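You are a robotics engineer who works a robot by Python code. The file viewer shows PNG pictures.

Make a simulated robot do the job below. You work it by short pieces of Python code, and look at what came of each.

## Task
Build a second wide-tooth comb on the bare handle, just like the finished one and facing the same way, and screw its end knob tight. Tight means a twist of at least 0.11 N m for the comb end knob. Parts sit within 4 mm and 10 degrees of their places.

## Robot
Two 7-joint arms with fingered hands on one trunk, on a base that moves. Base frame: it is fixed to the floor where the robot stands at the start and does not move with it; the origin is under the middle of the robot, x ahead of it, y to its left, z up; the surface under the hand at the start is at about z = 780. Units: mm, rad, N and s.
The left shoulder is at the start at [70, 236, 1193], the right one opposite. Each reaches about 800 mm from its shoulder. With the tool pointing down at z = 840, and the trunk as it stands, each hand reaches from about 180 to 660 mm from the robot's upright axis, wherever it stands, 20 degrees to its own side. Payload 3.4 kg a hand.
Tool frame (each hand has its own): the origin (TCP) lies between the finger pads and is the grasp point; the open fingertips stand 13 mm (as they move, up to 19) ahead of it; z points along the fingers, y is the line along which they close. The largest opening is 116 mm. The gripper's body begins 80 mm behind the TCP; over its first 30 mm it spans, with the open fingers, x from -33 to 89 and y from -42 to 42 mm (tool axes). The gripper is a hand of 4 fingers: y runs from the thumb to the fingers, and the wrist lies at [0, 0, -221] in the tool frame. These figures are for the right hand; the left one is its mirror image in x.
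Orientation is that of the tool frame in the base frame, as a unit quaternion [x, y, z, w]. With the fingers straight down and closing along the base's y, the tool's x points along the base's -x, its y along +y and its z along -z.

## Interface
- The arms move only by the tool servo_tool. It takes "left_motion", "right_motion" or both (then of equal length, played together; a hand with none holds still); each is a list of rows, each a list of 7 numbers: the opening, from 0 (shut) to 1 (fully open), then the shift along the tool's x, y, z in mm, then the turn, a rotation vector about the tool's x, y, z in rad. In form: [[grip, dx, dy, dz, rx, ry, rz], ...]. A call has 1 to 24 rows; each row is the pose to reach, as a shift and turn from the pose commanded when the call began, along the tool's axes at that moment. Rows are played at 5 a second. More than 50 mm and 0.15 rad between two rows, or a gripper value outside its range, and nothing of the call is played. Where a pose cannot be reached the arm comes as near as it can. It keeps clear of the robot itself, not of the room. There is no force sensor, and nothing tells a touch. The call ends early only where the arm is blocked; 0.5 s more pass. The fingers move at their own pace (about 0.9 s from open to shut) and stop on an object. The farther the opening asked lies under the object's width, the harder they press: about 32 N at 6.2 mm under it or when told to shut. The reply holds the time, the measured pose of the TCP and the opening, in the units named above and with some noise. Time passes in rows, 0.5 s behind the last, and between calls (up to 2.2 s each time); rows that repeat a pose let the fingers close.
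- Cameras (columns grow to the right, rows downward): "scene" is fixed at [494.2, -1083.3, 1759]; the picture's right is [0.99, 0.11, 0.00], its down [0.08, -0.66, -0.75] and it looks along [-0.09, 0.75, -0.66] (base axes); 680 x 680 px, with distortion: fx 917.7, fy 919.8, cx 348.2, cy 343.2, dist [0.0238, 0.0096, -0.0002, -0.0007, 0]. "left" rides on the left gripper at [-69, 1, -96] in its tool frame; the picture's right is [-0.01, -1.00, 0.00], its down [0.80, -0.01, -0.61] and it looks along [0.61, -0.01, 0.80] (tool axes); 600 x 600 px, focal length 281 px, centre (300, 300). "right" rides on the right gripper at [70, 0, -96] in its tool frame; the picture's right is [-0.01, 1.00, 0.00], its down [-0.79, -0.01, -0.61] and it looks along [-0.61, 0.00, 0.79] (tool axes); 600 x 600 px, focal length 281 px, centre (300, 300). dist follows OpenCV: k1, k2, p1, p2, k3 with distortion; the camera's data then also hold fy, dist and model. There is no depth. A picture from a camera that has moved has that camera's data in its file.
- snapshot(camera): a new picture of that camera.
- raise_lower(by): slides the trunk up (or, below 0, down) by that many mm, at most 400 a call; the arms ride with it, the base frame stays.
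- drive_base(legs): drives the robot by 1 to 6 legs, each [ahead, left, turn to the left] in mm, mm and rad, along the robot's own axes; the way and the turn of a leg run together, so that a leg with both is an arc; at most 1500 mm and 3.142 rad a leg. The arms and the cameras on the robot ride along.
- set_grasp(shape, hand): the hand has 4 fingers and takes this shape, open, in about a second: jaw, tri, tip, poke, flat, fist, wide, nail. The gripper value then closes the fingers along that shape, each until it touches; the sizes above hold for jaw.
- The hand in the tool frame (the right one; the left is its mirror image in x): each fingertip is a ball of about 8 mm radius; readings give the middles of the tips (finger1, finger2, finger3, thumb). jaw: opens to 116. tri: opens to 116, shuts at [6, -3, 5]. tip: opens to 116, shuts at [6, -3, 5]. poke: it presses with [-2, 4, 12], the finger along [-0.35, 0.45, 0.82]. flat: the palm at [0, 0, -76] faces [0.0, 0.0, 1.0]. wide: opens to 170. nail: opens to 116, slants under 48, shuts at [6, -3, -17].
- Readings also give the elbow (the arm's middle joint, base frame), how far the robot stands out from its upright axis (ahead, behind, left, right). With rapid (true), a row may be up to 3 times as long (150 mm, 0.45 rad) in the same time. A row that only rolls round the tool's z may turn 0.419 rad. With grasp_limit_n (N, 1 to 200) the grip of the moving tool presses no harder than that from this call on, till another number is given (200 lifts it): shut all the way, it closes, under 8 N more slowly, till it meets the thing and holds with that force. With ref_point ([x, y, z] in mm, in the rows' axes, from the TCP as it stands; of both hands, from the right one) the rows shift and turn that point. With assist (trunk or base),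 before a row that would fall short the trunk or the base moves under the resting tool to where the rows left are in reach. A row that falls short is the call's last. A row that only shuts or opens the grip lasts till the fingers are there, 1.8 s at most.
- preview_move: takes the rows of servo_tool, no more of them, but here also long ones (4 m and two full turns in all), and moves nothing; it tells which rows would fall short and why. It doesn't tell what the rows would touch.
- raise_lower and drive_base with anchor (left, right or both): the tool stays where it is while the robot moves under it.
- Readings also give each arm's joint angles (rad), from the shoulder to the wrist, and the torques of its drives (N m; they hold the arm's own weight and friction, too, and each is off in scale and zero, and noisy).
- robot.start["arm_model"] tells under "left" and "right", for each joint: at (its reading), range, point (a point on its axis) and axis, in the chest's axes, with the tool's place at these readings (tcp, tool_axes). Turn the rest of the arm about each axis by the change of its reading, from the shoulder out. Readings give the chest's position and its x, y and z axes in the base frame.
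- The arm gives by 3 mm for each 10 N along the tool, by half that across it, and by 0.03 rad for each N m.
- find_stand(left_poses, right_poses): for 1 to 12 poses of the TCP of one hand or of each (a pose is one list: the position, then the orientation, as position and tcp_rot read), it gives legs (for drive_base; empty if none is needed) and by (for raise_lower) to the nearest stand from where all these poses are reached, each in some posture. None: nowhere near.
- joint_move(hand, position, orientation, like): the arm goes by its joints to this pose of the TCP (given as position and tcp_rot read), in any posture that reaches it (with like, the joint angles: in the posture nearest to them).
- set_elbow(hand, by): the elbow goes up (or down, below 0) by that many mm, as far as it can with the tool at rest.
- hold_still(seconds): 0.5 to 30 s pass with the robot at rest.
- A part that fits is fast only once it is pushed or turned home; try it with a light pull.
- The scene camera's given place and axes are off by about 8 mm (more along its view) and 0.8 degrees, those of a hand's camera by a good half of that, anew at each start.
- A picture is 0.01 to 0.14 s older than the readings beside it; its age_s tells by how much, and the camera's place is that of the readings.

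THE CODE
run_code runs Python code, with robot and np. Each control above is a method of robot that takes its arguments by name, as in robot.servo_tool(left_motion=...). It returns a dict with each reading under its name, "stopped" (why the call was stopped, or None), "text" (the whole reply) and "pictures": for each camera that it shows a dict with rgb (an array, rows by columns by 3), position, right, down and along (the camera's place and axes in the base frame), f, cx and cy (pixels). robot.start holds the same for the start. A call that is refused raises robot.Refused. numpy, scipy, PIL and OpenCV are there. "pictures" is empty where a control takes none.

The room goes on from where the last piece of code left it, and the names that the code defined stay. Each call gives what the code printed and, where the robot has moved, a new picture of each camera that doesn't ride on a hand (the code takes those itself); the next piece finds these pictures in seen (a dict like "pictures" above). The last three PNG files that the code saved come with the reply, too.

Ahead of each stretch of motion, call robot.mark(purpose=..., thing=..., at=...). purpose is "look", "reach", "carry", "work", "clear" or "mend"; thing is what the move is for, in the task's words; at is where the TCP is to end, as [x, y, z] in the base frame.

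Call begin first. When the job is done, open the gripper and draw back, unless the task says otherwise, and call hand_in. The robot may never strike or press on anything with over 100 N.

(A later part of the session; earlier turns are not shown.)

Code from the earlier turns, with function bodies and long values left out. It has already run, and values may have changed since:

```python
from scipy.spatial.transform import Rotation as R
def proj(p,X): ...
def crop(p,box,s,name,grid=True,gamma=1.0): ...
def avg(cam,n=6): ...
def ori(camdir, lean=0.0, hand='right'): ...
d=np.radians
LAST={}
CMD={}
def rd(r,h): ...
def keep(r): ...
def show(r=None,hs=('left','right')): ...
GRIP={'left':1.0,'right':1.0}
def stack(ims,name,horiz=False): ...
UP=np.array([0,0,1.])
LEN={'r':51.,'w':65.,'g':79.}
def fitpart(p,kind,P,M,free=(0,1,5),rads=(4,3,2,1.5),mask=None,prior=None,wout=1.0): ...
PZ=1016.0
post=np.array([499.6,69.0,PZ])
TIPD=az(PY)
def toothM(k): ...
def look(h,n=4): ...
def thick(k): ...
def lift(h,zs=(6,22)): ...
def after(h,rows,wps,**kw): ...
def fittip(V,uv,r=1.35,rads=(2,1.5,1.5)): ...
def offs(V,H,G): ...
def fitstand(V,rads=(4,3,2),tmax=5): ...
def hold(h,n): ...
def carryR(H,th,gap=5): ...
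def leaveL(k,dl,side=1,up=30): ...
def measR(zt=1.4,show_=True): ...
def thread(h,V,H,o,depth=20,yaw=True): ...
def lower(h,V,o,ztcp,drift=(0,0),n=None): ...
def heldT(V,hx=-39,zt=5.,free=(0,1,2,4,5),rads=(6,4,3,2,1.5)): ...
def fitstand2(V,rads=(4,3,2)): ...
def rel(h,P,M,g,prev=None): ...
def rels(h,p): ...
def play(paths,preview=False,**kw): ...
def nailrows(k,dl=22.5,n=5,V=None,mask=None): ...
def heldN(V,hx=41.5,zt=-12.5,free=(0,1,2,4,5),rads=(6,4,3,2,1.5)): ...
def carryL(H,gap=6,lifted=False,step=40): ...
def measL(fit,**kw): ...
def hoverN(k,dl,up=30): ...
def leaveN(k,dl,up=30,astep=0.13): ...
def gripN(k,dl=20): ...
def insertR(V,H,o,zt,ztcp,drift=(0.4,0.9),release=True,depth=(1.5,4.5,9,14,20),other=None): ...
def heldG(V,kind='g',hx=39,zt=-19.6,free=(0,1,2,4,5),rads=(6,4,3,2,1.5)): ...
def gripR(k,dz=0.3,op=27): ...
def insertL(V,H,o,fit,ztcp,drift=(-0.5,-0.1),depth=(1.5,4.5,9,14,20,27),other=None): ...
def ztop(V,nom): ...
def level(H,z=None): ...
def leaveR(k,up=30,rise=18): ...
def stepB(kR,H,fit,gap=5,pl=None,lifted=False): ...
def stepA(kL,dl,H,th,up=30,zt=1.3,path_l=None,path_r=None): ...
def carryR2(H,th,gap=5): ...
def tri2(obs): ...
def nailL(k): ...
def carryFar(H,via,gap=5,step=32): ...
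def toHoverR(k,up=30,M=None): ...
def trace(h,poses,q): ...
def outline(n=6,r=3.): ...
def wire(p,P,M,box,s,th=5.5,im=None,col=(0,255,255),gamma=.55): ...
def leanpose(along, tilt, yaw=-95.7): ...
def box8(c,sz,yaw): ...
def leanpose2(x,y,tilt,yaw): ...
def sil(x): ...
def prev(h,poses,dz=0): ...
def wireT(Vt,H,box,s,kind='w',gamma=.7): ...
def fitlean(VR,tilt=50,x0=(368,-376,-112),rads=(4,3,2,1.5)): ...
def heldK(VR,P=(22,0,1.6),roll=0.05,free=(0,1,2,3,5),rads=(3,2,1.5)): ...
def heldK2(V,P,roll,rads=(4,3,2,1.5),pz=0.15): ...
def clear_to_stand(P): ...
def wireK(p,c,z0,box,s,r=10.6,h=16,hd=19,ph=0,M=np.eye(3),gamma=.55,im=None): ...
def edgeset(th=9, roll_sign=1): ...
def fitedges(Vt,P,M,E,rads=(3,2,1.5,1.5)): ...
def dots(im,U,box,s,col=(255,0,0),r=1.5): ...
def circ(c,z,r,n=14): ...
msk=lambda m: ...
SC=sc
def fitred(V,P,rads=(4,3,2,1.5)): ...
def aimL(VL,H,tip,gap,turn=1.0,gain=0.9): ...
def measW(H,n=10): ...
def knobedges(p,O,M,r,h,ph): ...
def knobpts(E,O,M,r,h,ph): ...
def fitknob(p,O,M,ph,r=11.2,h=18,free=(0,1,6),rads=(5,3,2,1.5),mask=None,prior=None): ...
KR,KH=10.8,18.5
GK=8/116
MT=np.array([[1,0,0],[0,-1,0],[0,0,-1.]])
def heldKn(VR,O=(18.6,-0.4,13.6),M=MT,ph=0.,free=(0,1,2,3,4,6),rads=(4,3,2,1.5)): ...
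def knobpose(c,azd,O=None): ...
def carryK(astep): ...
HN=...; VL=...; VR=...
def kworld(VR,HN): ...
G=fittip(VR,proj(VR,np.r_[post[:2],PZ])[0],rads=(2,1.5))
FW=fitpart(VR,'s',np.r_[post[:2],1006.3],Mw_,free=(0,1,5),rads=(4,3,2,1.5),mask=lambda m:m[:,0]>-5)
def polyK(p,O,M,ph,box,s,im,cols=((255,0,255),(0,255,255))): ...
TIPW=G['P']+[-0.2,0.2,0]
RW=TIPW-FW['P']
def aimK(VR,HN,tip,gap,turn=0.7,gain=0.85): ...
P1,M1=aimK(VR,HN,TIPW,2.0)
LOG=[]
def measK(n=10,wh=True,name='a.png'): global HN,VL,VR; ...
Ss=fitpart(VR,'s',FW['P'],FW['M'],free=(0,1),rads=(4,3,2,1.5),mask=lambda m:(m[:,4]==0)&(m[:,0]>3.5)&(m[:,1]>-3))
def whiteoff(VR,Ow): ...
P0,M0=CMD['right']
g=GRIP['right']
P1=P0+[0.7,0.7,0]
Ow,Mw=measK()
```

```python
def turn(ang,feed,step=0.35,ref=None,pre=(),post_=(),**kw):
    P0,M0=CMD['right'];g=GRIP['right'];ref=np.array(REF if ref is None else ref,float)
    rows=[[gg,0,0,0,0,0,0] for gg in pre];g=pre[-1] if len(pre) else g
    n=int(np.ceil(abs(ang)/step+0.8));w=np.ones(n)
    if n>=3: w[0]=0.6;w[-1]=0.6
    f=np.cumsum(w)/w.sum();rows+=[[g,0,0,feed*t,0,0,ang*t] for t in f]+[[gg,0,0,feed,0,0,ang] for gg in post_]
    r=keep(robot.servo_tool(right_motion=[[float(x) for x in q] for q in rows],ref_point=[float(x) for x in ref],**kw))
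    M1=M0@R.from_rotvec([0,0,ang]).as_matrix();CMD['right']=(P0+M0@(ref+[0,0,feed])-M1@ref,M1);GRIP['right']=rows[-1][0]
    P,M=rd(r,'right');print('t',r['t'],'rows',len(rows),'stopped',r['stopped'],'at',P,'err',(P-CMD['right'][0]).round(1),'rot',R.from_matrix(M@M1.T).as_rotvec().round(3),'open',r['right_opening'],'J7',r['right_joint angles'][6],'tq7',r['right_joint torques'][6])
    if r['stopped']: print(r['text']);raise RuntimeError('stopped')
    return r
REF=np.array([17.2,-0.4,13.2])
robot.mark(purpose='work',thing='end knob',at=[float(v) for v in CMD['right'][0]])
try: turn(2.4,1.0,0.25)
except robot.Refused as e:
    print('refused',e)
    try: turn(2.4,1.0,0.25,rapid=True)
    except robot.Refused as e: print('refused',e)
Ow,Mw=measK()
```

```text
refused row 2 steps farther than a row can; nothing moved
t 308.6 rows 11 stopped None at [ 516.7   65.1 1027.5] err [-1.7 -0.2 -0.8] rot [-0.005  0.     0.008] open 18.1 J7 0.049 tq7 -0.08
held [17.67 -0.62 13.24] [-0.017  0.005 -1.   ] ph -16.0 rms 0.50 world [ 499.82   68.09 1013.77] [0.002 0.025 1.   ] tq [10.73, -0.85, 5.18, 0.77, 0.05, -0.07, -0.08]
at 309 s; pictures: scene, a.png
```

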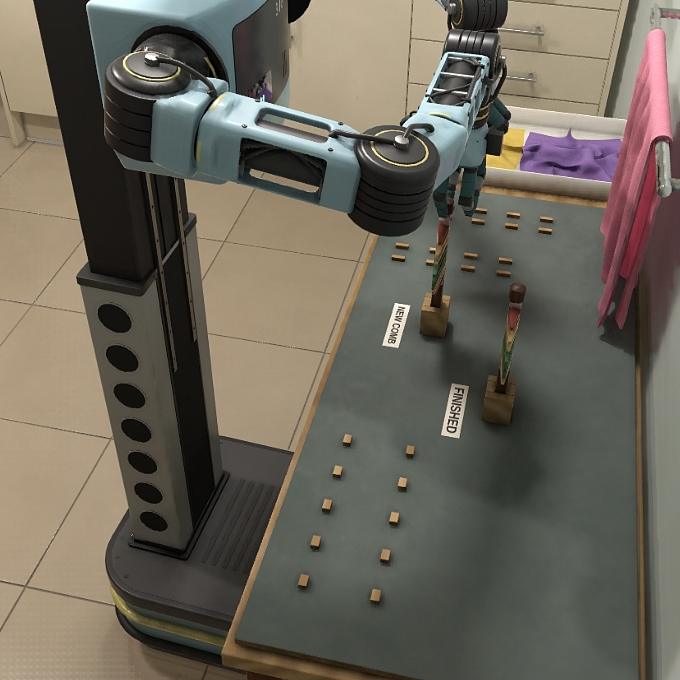

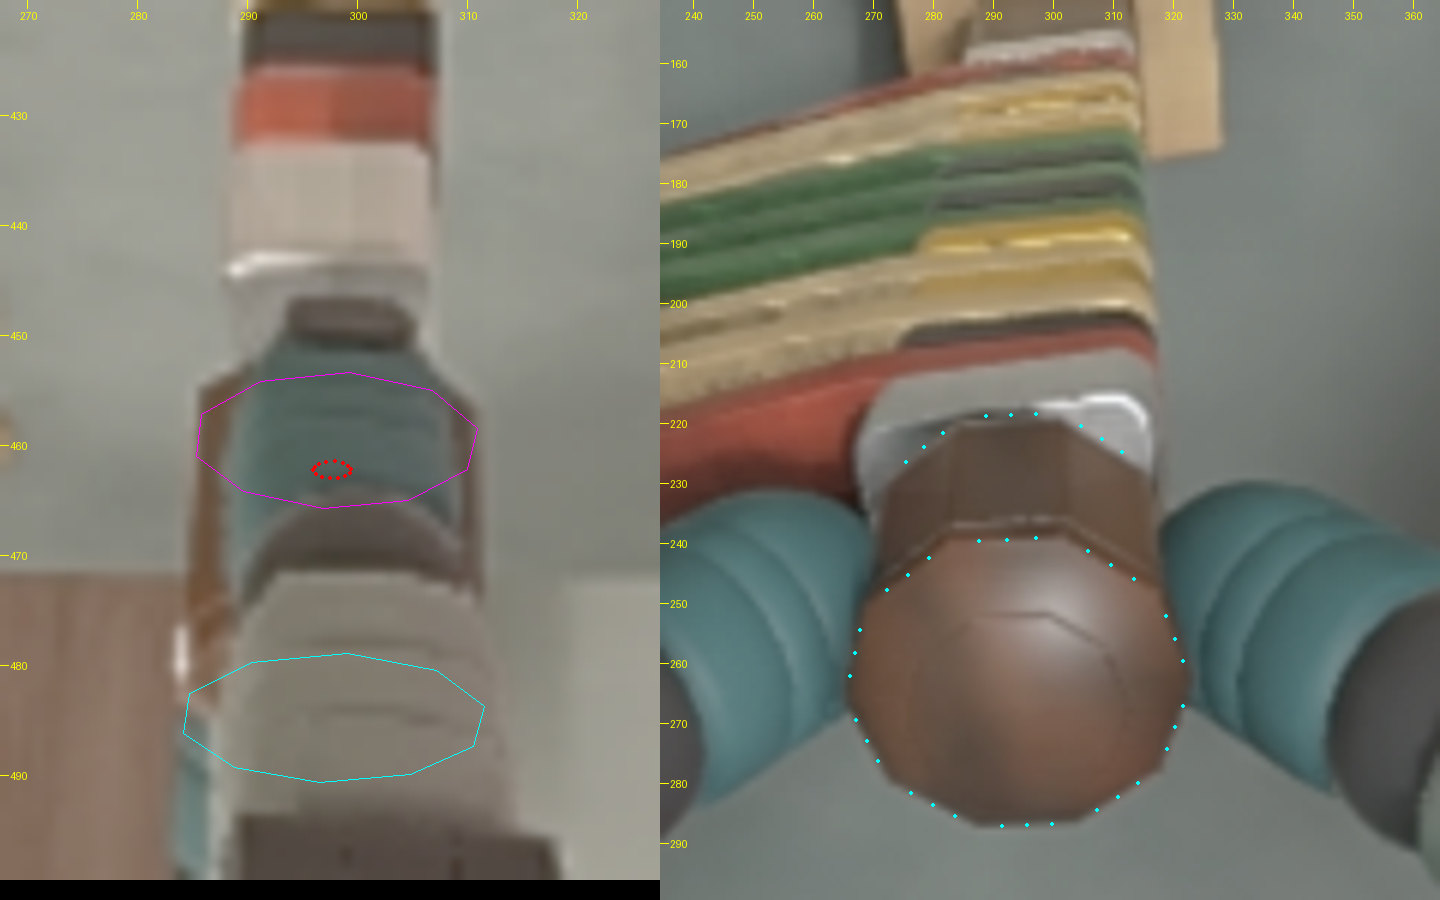

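```python
REF=np.array([17.5,-0.5,13.2])
turn(2.6,1.2,0.28,rapid=True)
Ow,Mw=measK()
stack([crop(L['VL'],(278,425,320,492),9,None,gamma=.6) for L in LOG[-4:]],'b.png',True)
```

```text
t 311.3 rows 11 stopped None at [ 483.7   62.4 1025.1] err [-1.  -0.2 -1.5] rot [-0.005 -0.004  0.01 ] open 18.1 J7 2.721 tq7 -0.01
held [17.48 -1.12 12.7 ] [ 0.035  0.032 -0.999] ph -18.1 rms 0.44 world [ 499.91   68.59 1012.42] [0.022 0.005 1.   ] tq [9.4, -1.62, 4.8, 2.01, -0.06, 0.04, -0.01]
at 311 s; pictures: scene, a.png, b.png
```

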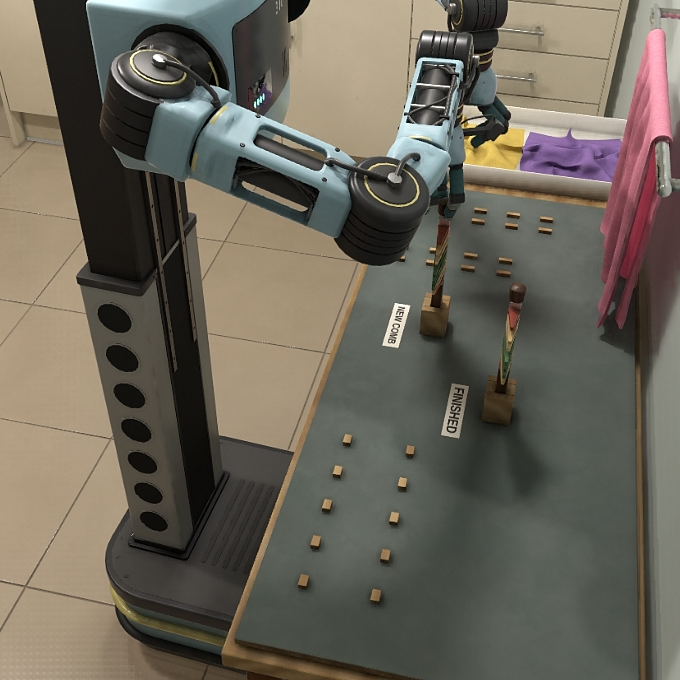

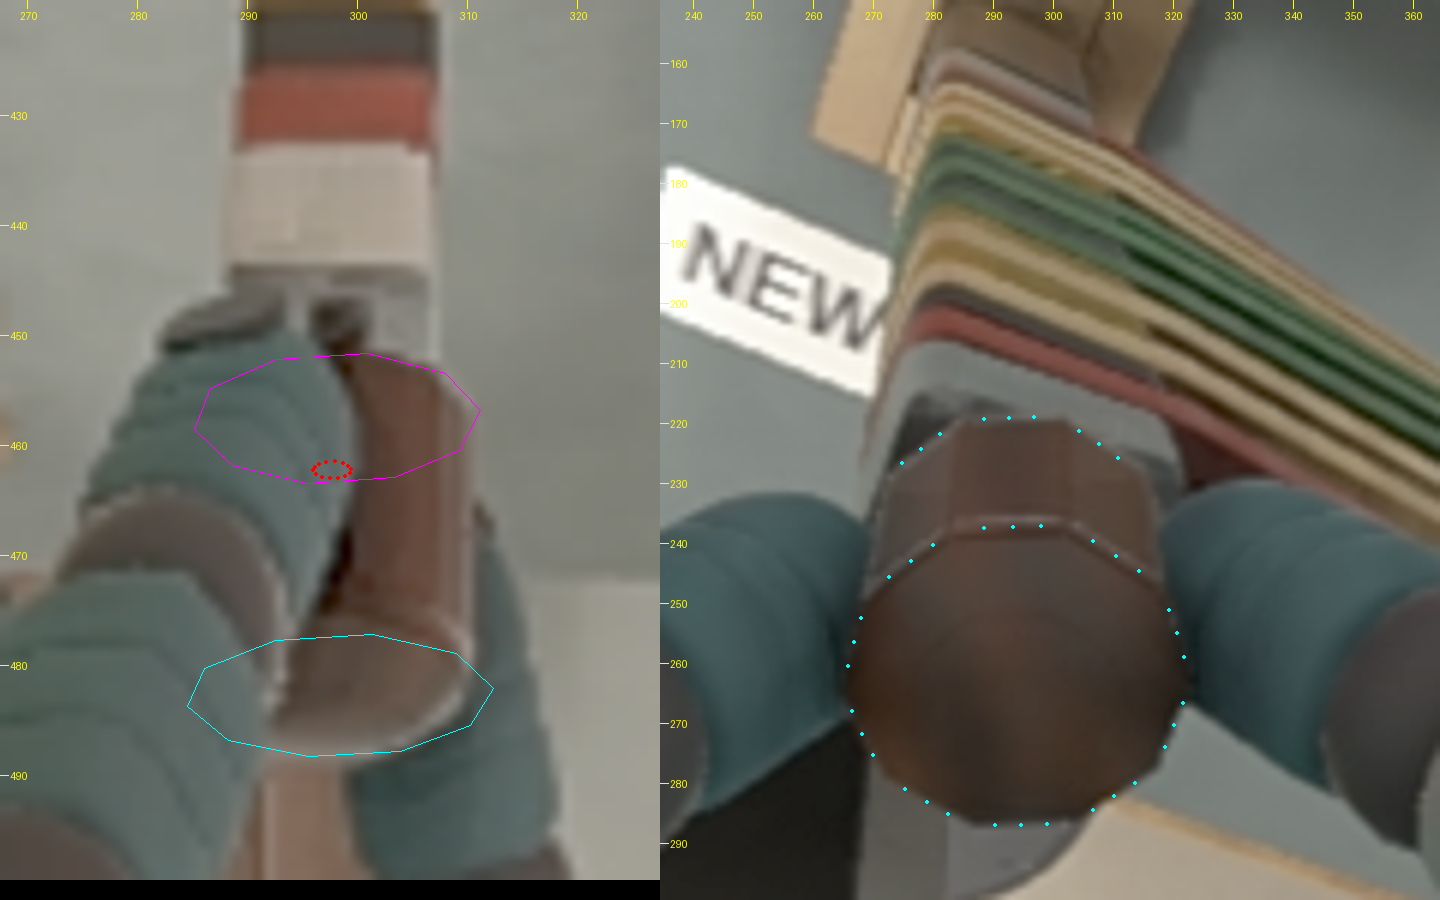

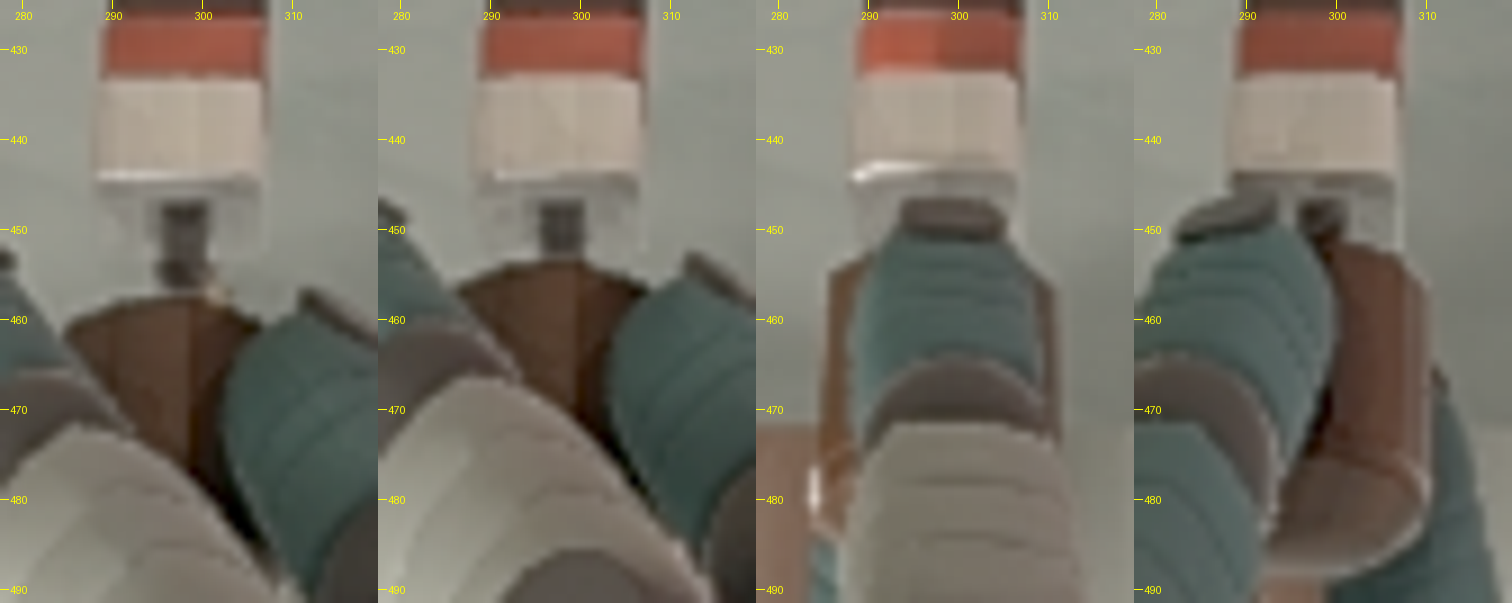

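```python
show(hs=('right',))
GOP=32/116
turn(-5.027,-1.5,0.42,pre=(GOP,),rapid=True)
VR=look('right',10);VL=look('left',10)
K=fitknob(VR,np.r_[TIPW[:2],1012],np.eye(3),d(np.degrees(np.arctan2(CMD['right'][1][1,0],CMD['right'][1][0,0]))+18),KR,KH,free=(0,1,2,6),rads=(6,4,3,2,1.5),prior=(.02,.02,.2,.02));Pv,Mv=VR['tool'];print(K['O'],K['rms'],'in tool',Mv.T@(K['O']-Pv))
b=(235,150,365,300);stack([crop(VL,(268,420,328,500),11,None,gamma=.55),dots(crop(VR,b,6,None,gamma=.7),K['u'],b,6,(0,255,255))],'a.png',True);show(hs=('right',))
```

```text
t 311.3 stopped None
  right [483.7, 62.4, 1025.1] [0.986, 0.166, 0.008, 0.014] open 18.1 tips [[18.2, 15.3, 4.4], [-19.2, 6.0, -0.8], [-18.2, -6.6, -0.1], [17.6, -16.0, 3.5]]
     q [1.234, 0.087, -1.41, 1.782, 1.241, -1.782, 2.721] tq [9.4, -1.62, 4.8, 2.01, -0.06, 0.04, -0.01] elbow [425.1, -230.3, 1199.4]
t 315.4 rows 14 stopped None at [ 488.2   82.5 1026.2] err [-2.1  0.1 -1.6] rot [ 0.002 -0.004  0.011] open 32.2 J7 -2.265 tq7 -0.06
[ 500.876   68.456 1009.518] 0.4673035911220889 in tool [18.474 -0.963 17.407]
t 315.4 stopped None
  right [488.2, 82.5, 1026.2] [0.896, -0.445, 0.013, 0.004] open 32.2 tips [[19.4, 23.8, 5.3], [-19.7, 24.0, 5.9], [-19.6, -24.2, 5.0], [18.4, -23.9, 3.4]]
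     q [1.487, 0.031, -1.607, 1.703, 1.457, -1.559, -2.265] tq [10.06, 0.56, 5.33, 0.46, -0.04, 0.17, -0.06] elbow [439.3, -215.8, 1258.6]
at 315 s; pictures: scene, a.png
```

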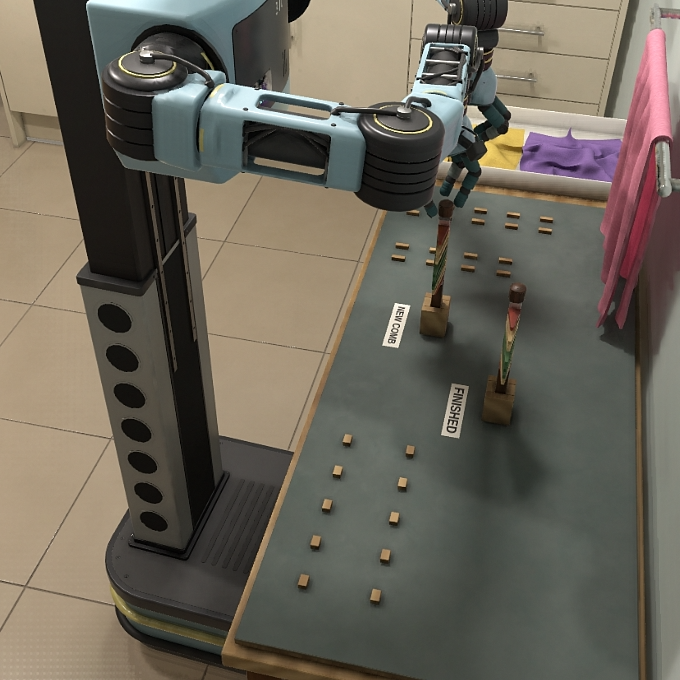

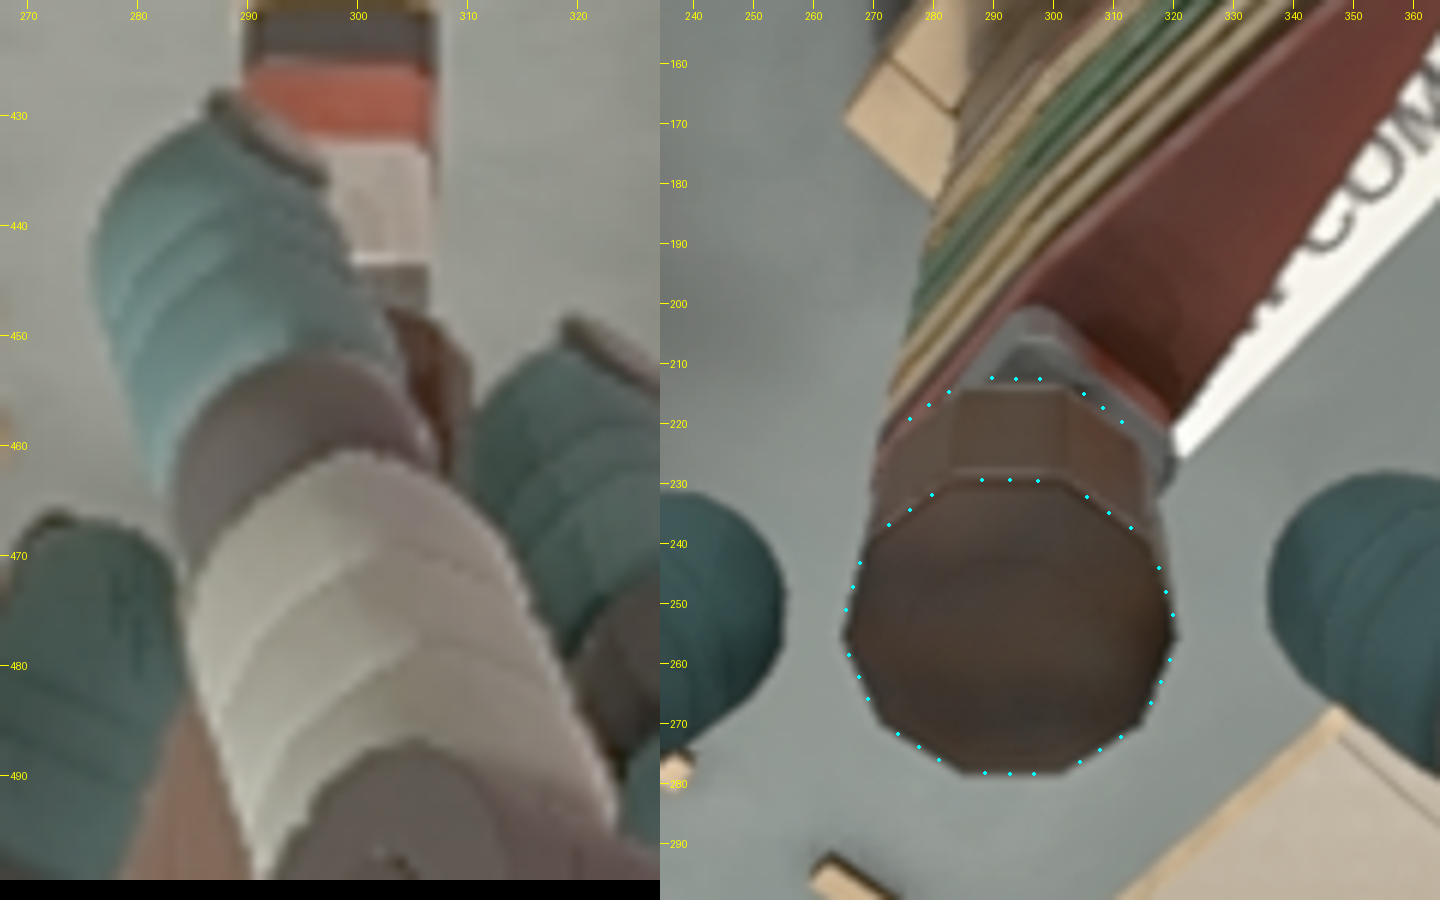

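```python
P0,M0=CMD['right'];a=np.arctan2(M0[1,0],M0[0,0]);M1=ori(a,0);pin=np.array([18.,-0.6,4.2])
P1=P0+M0@(pin+[0,-0.3,1.8])-M1@pin
play({'right':[(P1,M1,GOP),(P1,M1,GK)]})
HN=dict(HN);HN['O']=np.array([18,-0.6,15.6]);HN['M']=MT;Ow,Mw=measK(name='b.png')
REF=np.array([np.clip(HN['O'][0],17,19),-0.5,HN['O'][2]])
turn(5.027,2.2,0.3,rapid=True)
Ow,Mw=measK()
```

```text
right t 316.5 at [ 490.    82.4 1025.6] err [-0.7 -0.1 -0.8] rot [-0.004 -0.007  0.008] open 16.6
held [16.91 -0.98 15.65] [ 0.059  0.004 -0.998] ph -17.0 rms 0.27 world [ 500.38   69.17 1009.59] [ 0.024 -0.045  0.999] tq [10.34, 0.12, 5.57, 0.66, -0.06, 0.09, -0.05]
t 320.7 rows 18 stopped None at [ 483.1   63.2 1023.6] err [-2.1 -0.  -0.6] rot [-0.005 -0.005  0.008] open 15.8 J7 2.716 tq7 -0.04
held [17.42 -1.39 14.73] [ 0.048  0.03  -0.998] ph -12.7 rms 0.34 world [ 499.82   70.13 1008.77] [ 0.049 -0.008  0.999] tq [9.43, -1.49, 4.88, 1.52, 0.03, 0.15, -0.04]
at 321 s; pictures: scene, b.png, a.png
```

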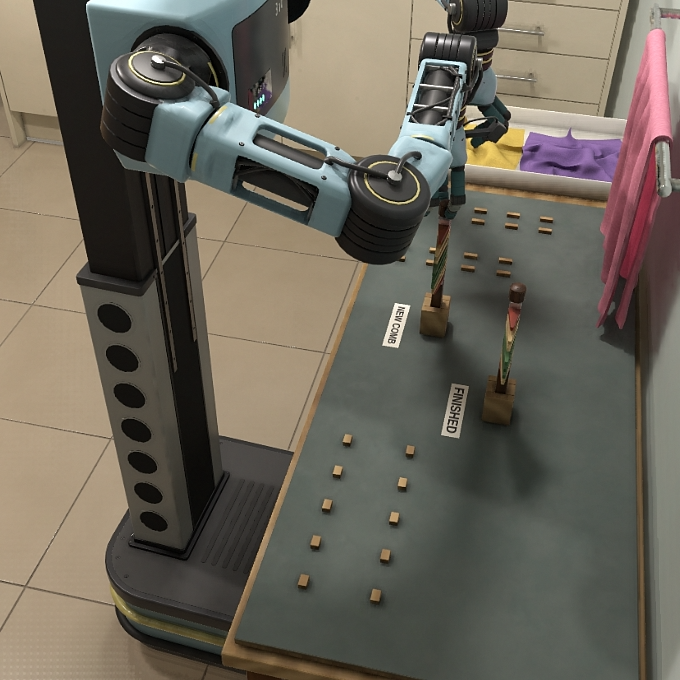

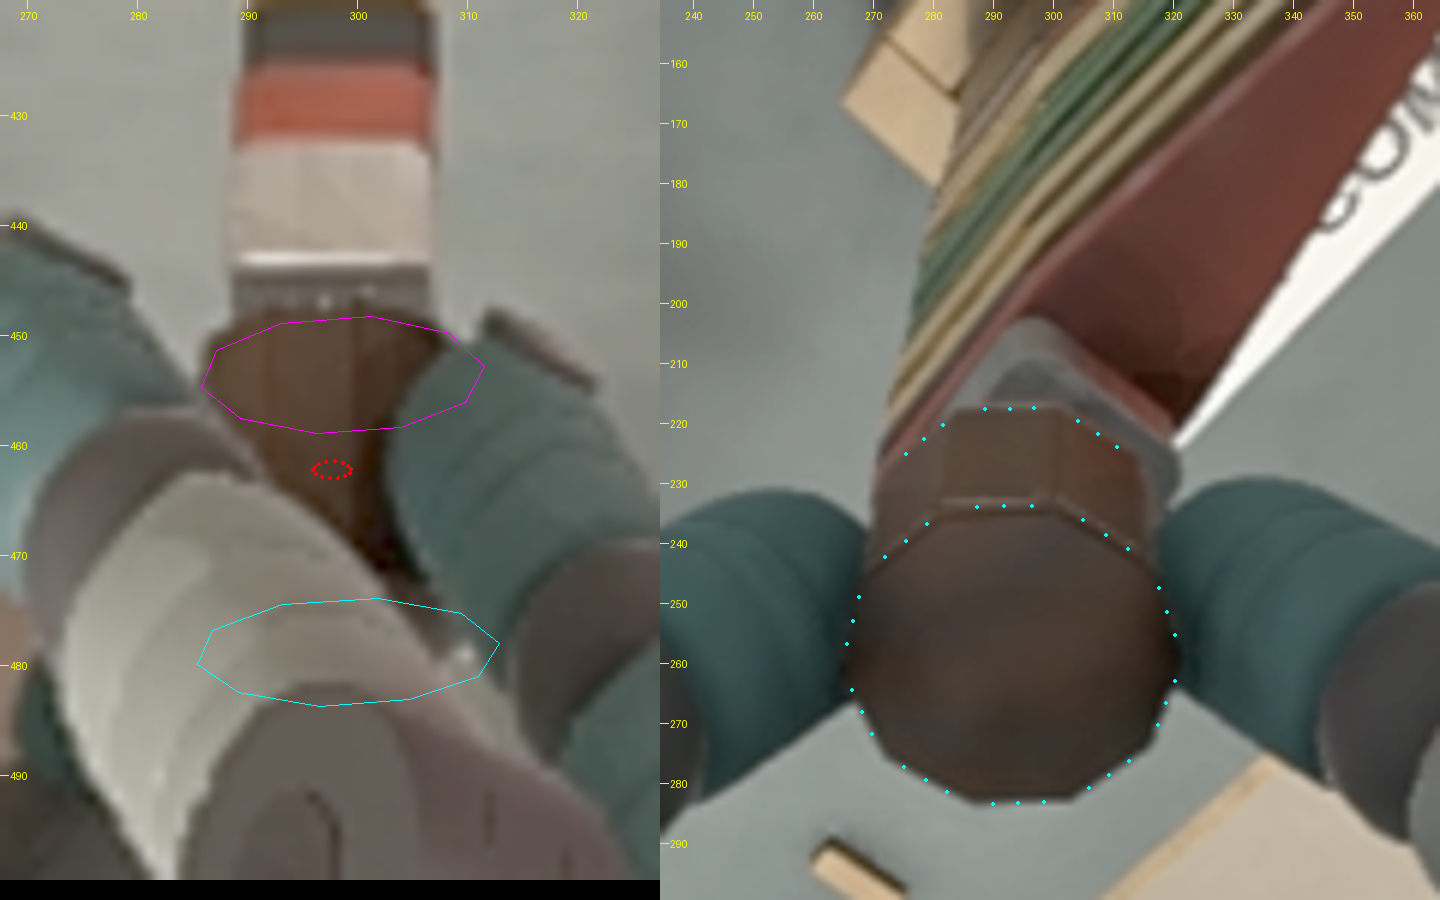

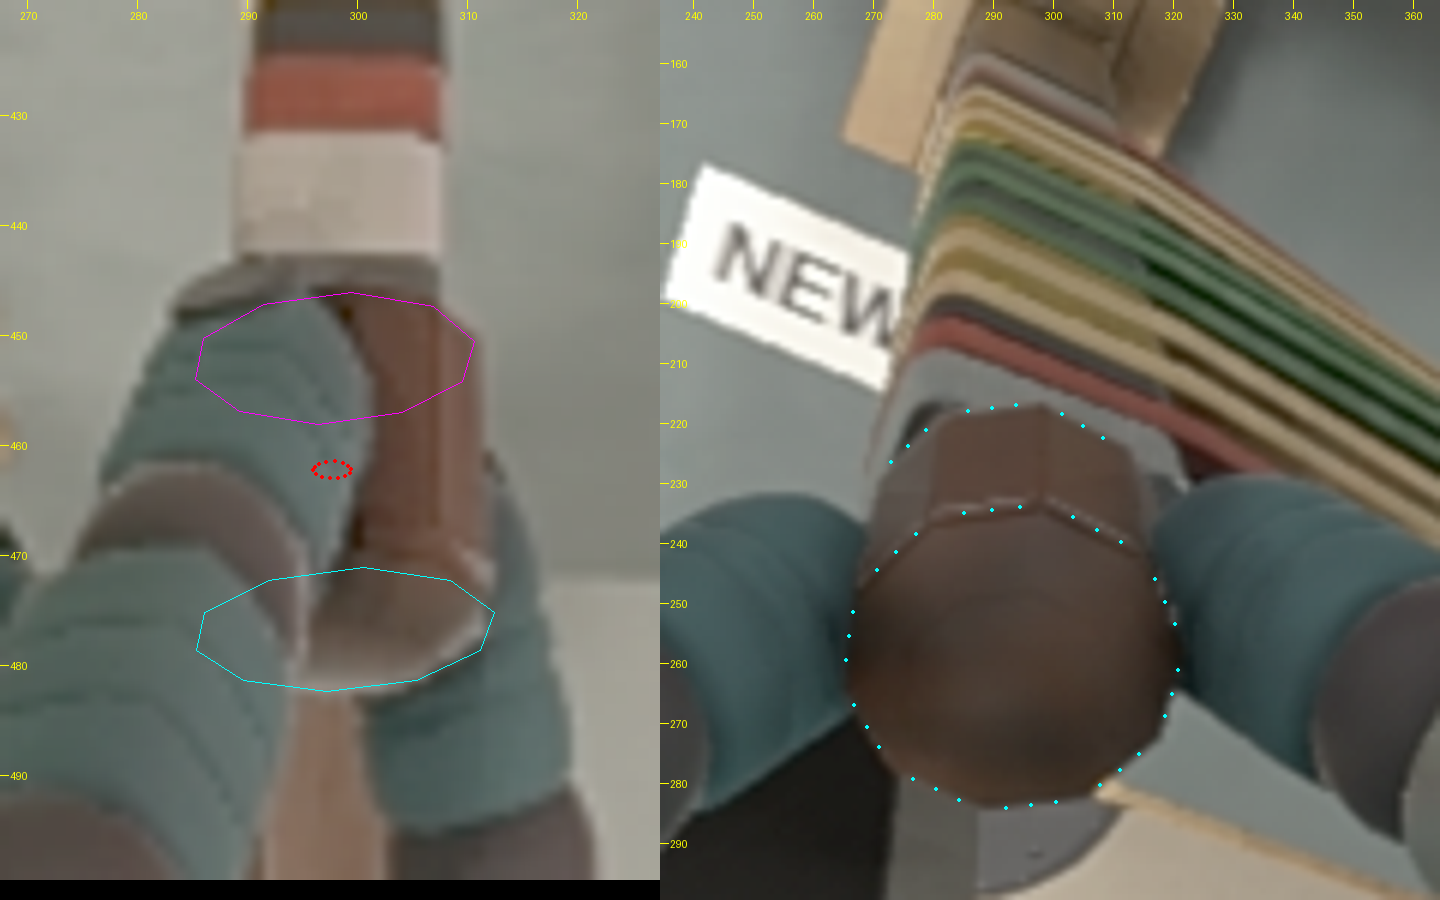

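```python
def wrap36(a): return (a+18)%36-18
def findphase(VR,O,M):
    c=[heldKn(VR,O,M,d(p),rads=(4,3,2,1.5)) for p in(-12,0,12)];return min(c,key=lambda K:K['rms']-0.002*K['w'].sum())
def prof(VL,u0=301,u1=306):
    g=np.sqrt(VL['rgb'][415:480,u0:u1].astype(float)*255).mean(1);return g
STR=[]
def stroke(up=0.25,feed=0.9,ang=5.027,back=None,step=0.33,**kw):
    global HN,VR,VL
    turn(-(back or ang),-up,0.42,pre=(GOP,),post_=(GK,),rapid=True,**kw)
    V1=look('right',4);H1=findphase(V1,HN['O'],MT);L1=look('left',6)
    if abs(H1['O'][0]-17.8)>2.5 or abs(H1['O'][1]+0.7)>2 or not 12<H1['O'][2]<18.5: print('grip off',H1['O']);VR=V1;HN=H1;return False
    r=turn(ang,feed,step,rapid=True)
    VR=look('right',6);HN=findphase(VR,H1['O'],MT);VL=look('left',8);slip=wrap36(np.degrees(HN['ph']-H1['ph']))
    print('  grip',H1['O'].round(1),'->',HN['O'].round(1),'phase %.1f -> %.1f slip %.1f'%(wrap36(np.degrees(H1['ph'])),wrap36(np.degrees(HN['ph'])),slip),'rms %.2f %.2f'%(H1['rms'],HN['rms']),'z %.1f'%kworld(VR,HN)[0][2],'tq',r['right_joint torques'])
    STR.append(dict(L1=L1,VL=VL,VR=VR,V1=V1,slip=slip));return abs(slip)<10
REF=np.array([17.8,-0.6,15.3])
ok=stroke(up=1.2)
if ok: ok=stroke()
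stack([crop(x,(278,420,320,488),9,None,gamma=.6) for x in [LOG[-2]['VL'],STR[0]['L1'],STR[-1]['L1'],LOG[-1]['VL'],STR[-1]['VL']]],'a.png',True)
crop(VR,(235,150,365,300),5,'b.png',gamma=.7)
```

```text
t 325.3 rows 15 stopped None at [ 488.9   83.2 1023.7] err [-1.9 -0.2 -1.7] rot [-0.001 -0.002  0.008] open 18.2 J7 -2.278 tq7 0.01
t 329.3 rows 17 stopped None at [ 484.2   63.9 1024. ] err [-1.   0.7 -0.5] rot [-0.004  0.001  0.006] open 16.6 J7 2.724 tq7 -0.05
  grip [17.9 -0.5 15.7] -> [16.7 -1.1 15.2] phase -12.0 -> 4.4 slip 16.5 rms 0.27 0.47 z 1008.9 tq [9.96, -1.44, 5.87, 2.75, 0.06, 0.52, -0.05]
at 329 s; pictures: scene, a.png, b.png
```

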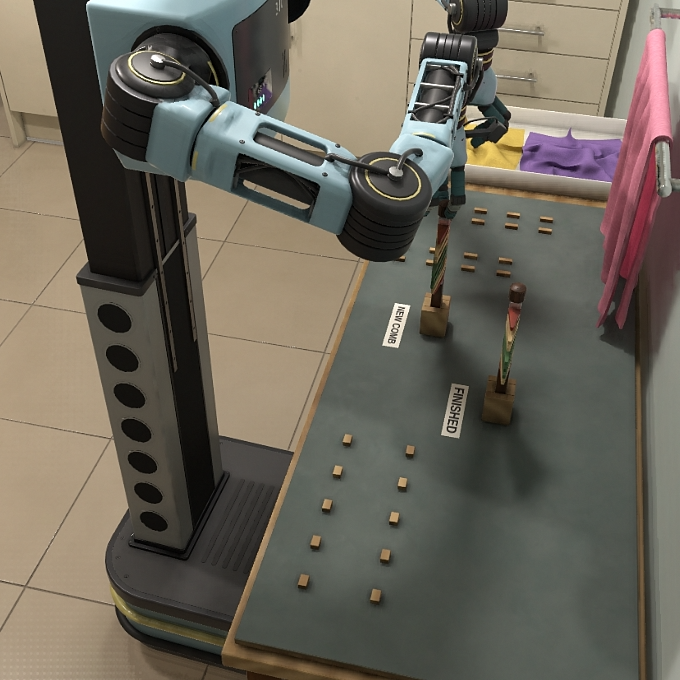

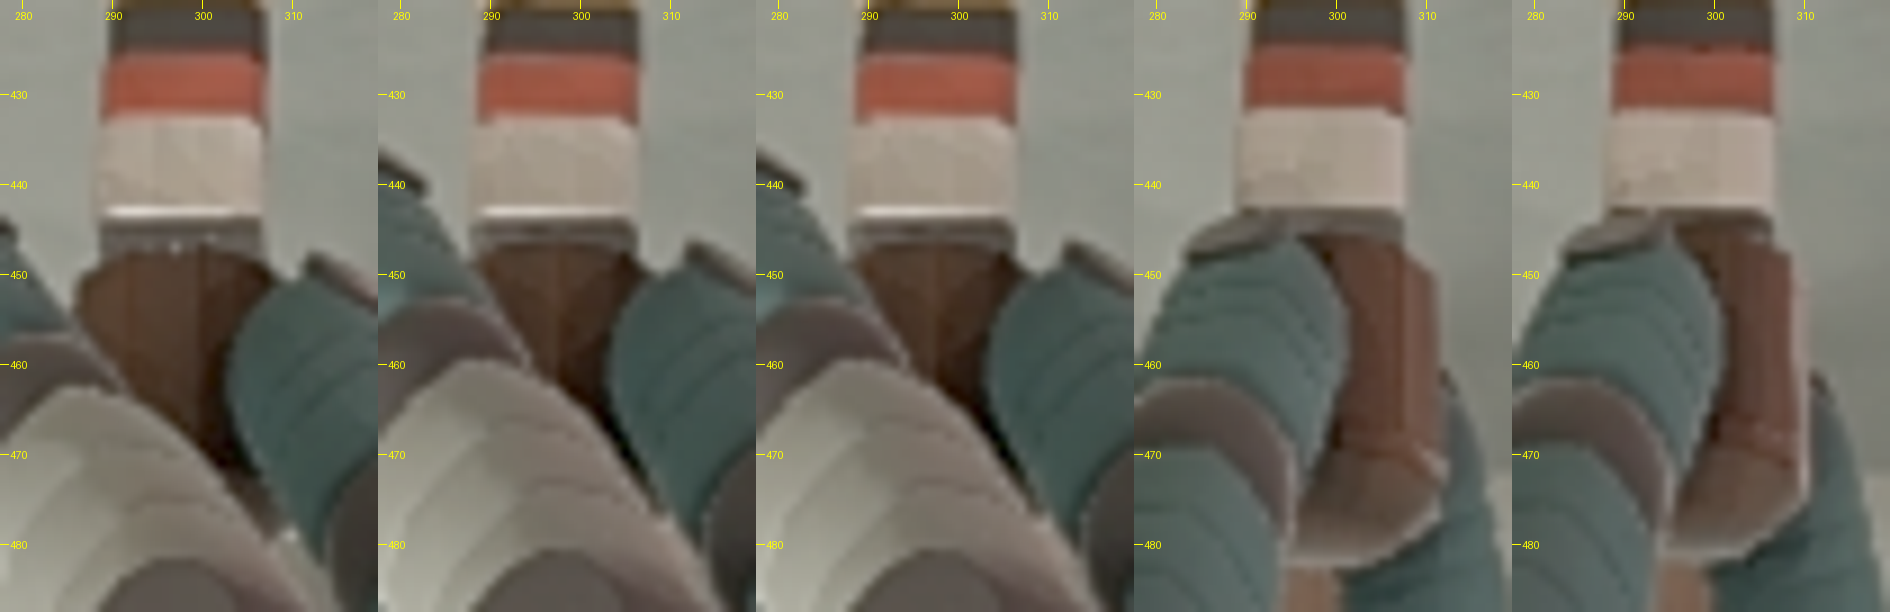

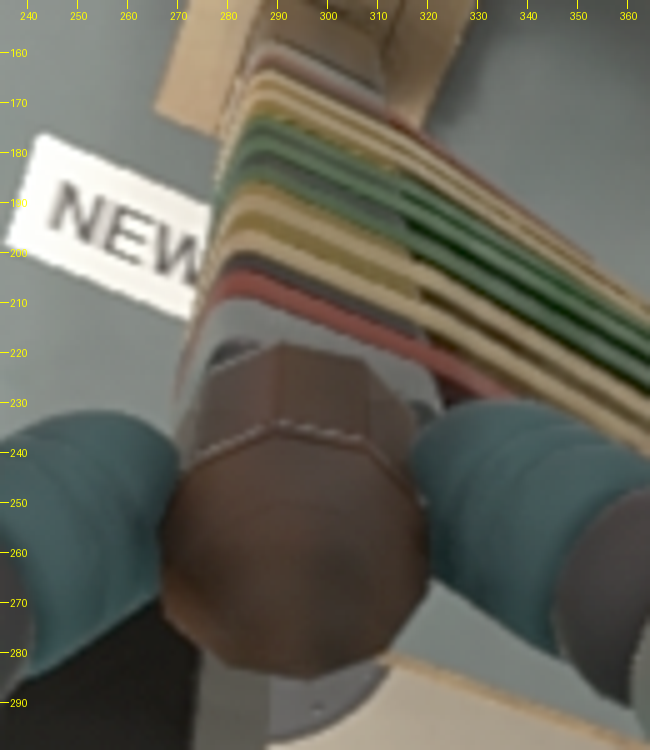

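```python
s_=robot.snapshot(camera='right');print(s_['text'][:600],[k for k in s_ if k!='pictures'])
def stroke(up=0.2,feed=0.9,ang=5.027,back=None,step=0.33,**kw):
    global HN,VR,VL
    r0=turn(-(back or ang),-up,0.42,pre=(GOP,),post_=(GK,),rapid=True,**kw)
    V1=look('right',4);H1=findphase(V1,HN['O'],MT);L1=look('left',6)
    if abs(H1['O'][0]-17.8)>2.5 or abs(H1['O'][1]+0.7)>2 or not 12<H1['O'][2]<18.5: print('grip off',H1['O']);VR=V1;HN=H1;return False
    r=turn(ang,feed,step,rapid=True)
    VR=look('right',6);HN=findphase(VR,H1['O'],MT);VL=look('left',8);slip=wrap36(np.degrees(HN['ph']-H1['ph']))
    print('  grip',H1['O'].round(1),'->',HN['O'].round(1),'phase %.1f -> %.1f slip %.1f'%(wrap36(np.degrees(H1['ph'])),wrap36(np.degrees(HN['ph'])),slip),'rms %.2f %.2f'%(H1['rms'],HN['rms']),'z %.1f'%kworld(VR,HN)[0][2],'tq',r['right_joint torques'])
    STR.append(dict(L1=L1,VL=VL,VR=VR,V1=V1,slip=slip,S=avg('scene',6)));return abs(slip)<10 and abs(r['right_joint torques'][6]+0.04)<0.11
ok=stroke(up=0.4)
if ok: ok=stroke()
stack([crop(x,(278,420,320,488),9,None,gamma=.6) for x in [STR[0]['VL']]+[s['VL'] for s in STR[1:]]+[s['L1'] for s in STR[1:]]][:5],'a.png',True)
stack([crop(s['VR'],(235,150,365,300),4,None,gamma=.7) for s in STR[-3:]],'b.png',True)
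```

```text
taken ['stopped', 'text', 'taken']
t 333.8 rows 15 stopped None at [ 490.6   83.5 1022.8] err [-0.2  0.1 -2.1] rot [-0.005 -0.002  0.007] open 18.3 J7 -2.283 tq7 -0.02
t 337.8 rows 17 stopped None at [ 484.3   63.3 1021. ] err [-0.9  0.1 -3. ] rot [-0.001 -0.004  0.002] open 17.3 J7 2.726 tq7 -0.02
  grip [16.7  0.2 15. ] -> [16.9  0.4 14.7] phase 4.9 -> 6.9 slip 1.9 rms 0.40 0.56 z 1006.6 tq [10.72, -1.58, 5.34, 2.15, -0.11, 0.16, -0.02]
t 342.1 rows 15 stopped None at [ 489.2   83.2 1021.9] err [-1.6 -0.2 -2.3] rot [-0.001 -0.002  0.011] open 18.4 J7 -2.281 tq7 -0.02
t 346.1 rows 17 stopped None at [ 482.3   63.5 1022.8] err [-2.9  0.3 -0.5] rot [0.    0.    0.004] open 17.1 J7 2.726 tq7 -0.05
  grip [17.7 -0.3 15.3] -> [18.  -0.1 15.1] phase 5.1 -> 6.3 slip 1.2 rms 0.27 0.39 z 1007.3 tq [10.58, -0.75, 5.96, 1.82, -0.06, 0.29, -0.05]
at 346 s; pictures: scene, a.png, b.png
```

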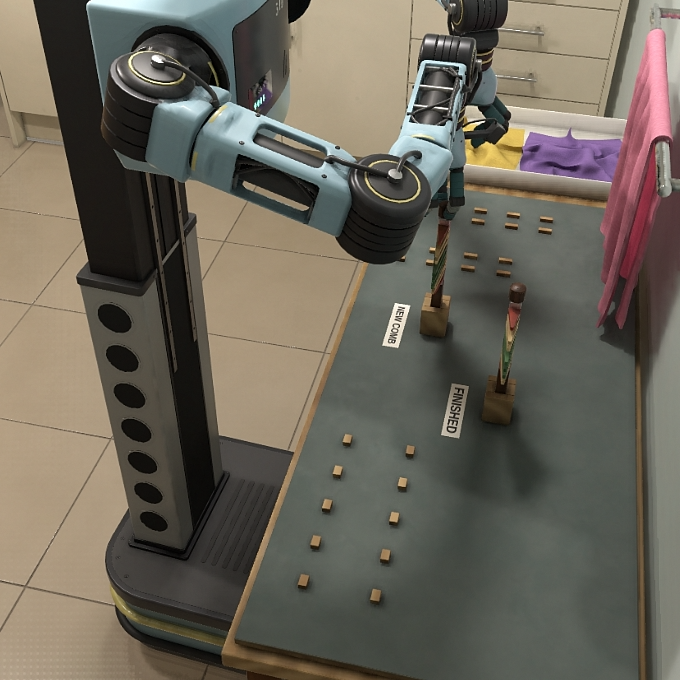

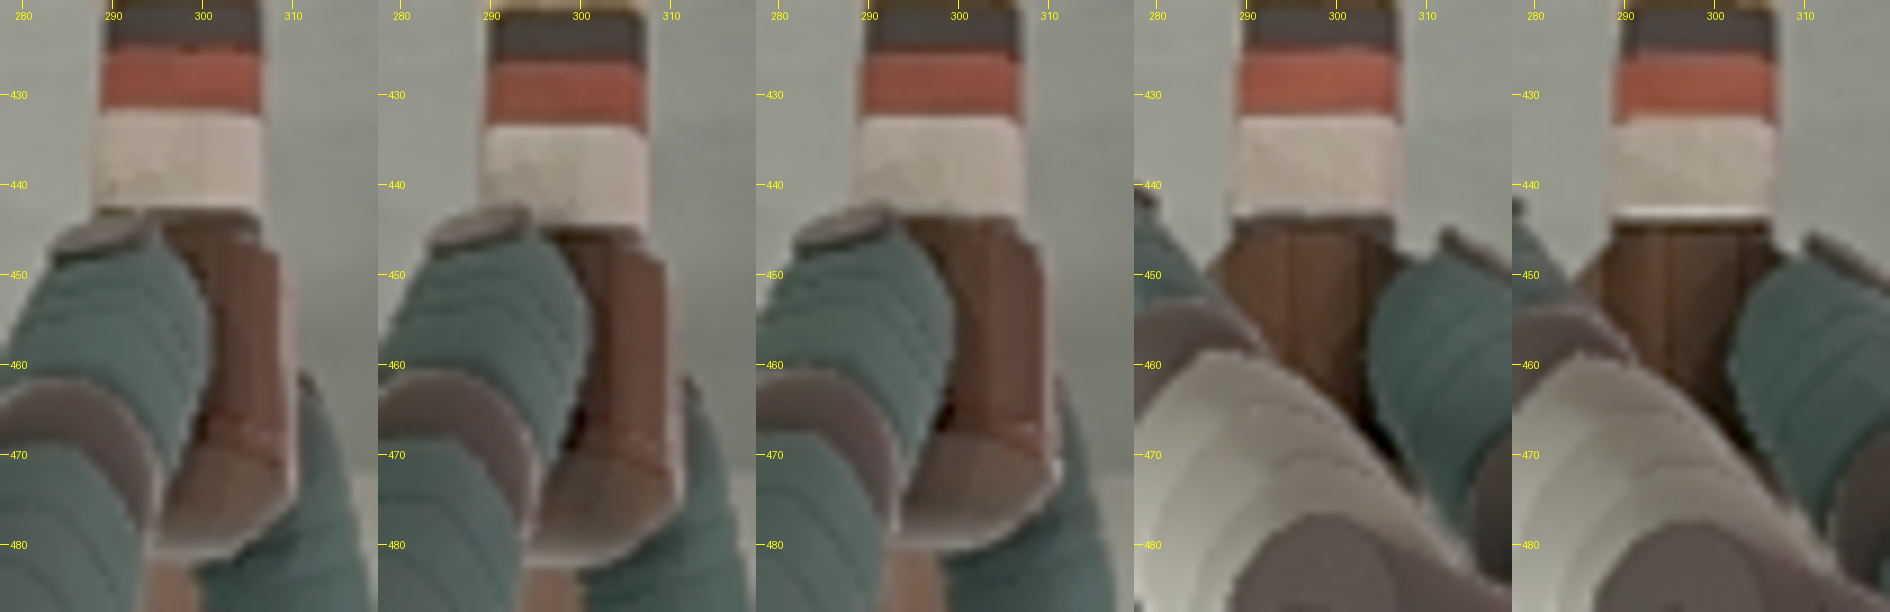

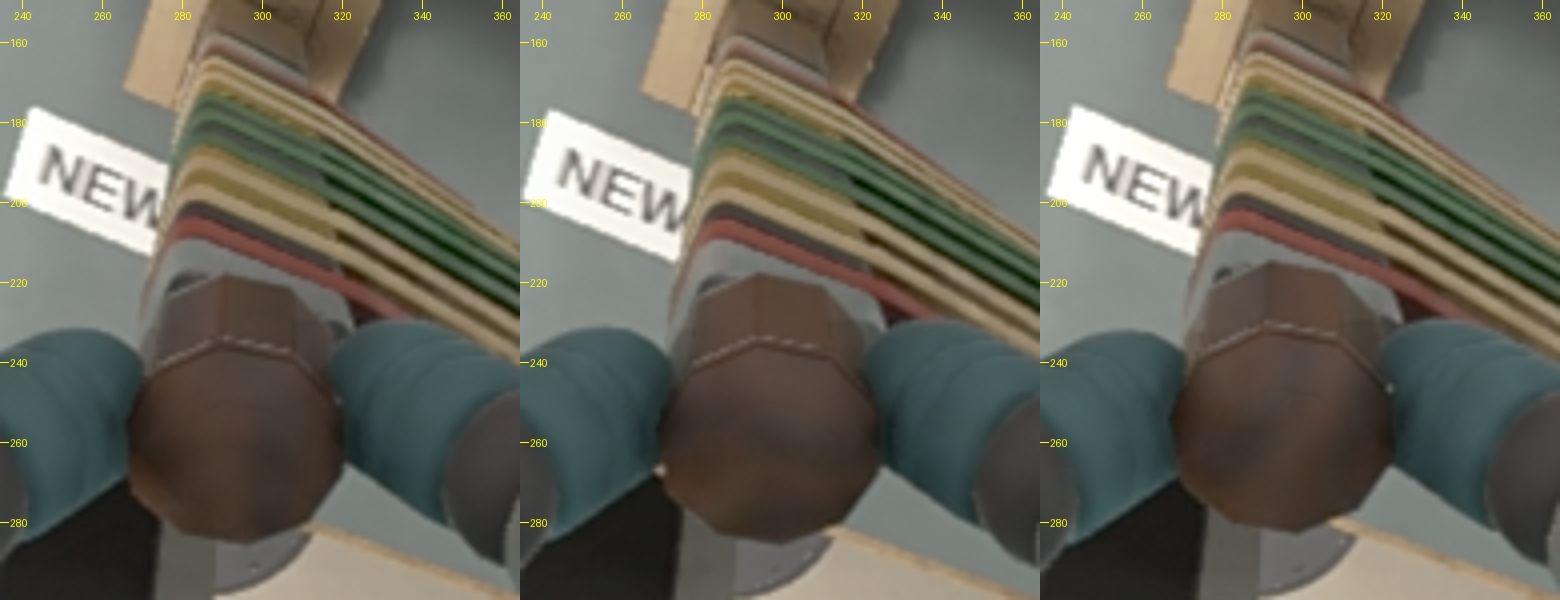

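```python
ok=stroke()
if ok: ok=stroke()
def tipsmark(S,s=9,b=(420,200,462,305)):
    sc2=dict(SC);sc2['rgb']=S['rgb'];im=crop(sc2,b,s,None,gamma=.75)
    for dr_,col in((0,(0,255,0)),(10,(255,0,255))):
        dots(im,proj(sc2,[np.r_[post[:2],z]+L*(TIPD*np.cos(d(dr_))-UP*np.sin(d(dr_))) for z,L in((994+dr_*.25,LEN['r']),(900+dr_*.2,LEN['r']))]),b,s,col,2)
    return im
stack([tipsmark(s['S']) for s in STR[-4:]],'a.png',True)
stack([crop(s['VL'],(278,420,320,488),9,None,gamma=.6) for s in STR[-4:]],'b.png',True)
```

```text
t 350.8 rows 15 stopped None at [ 488.9   83.4 1022.6] err [-1.9  0.  -0.9] rot [ 0.001 -0.003  0.007] open 15.4 J7 -2.276 tq7 0.01
t 354.7 rows 17 stopped None at [ 483.4   64.1 1021.3] err [-1.8  0.9 -1.3] rot [-0.001 -0.004  0.008] open 14.9 J7 2.726 tq7 -0.02
  grip [18.4  0.4 16. ] -> [18.6  0.3 15.3] phase 10.3 -> 15.2 slip 4.9 rms 0.32 0.26 z 1006.3 tq [9.56, -0.93, 4.77, 2.08, -0.14, 0.13, -0.02]
t 359.3 rows 15 stopped None at [ 489.6   83.  1021.6] err [-1.2 -0.4 -1.2] rot [-0.004  0.     0.011] open 18.1 J7 -2.279 tq7 -0.06
t 363.3 rows 17 stopped None at [ 484.9   62.8 1022.4] err [-0.3 -0.4  0.5] rot [-0.006 -0.003 -0.002] open 17.0 J7 2.733 tq7 0.0
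  grip [19.2 -0.1 13.7] -> [19.  -0.1 11.9] phase 13.9 -> -7.9 slip 14.2 rms 0.68 0.63 z 1009.9 tq [9.46, -2.5, 4.64, 3.16, 0.64, 0.13, 0.0]
at 363 s; pictures: scene, a.png, b.png
```

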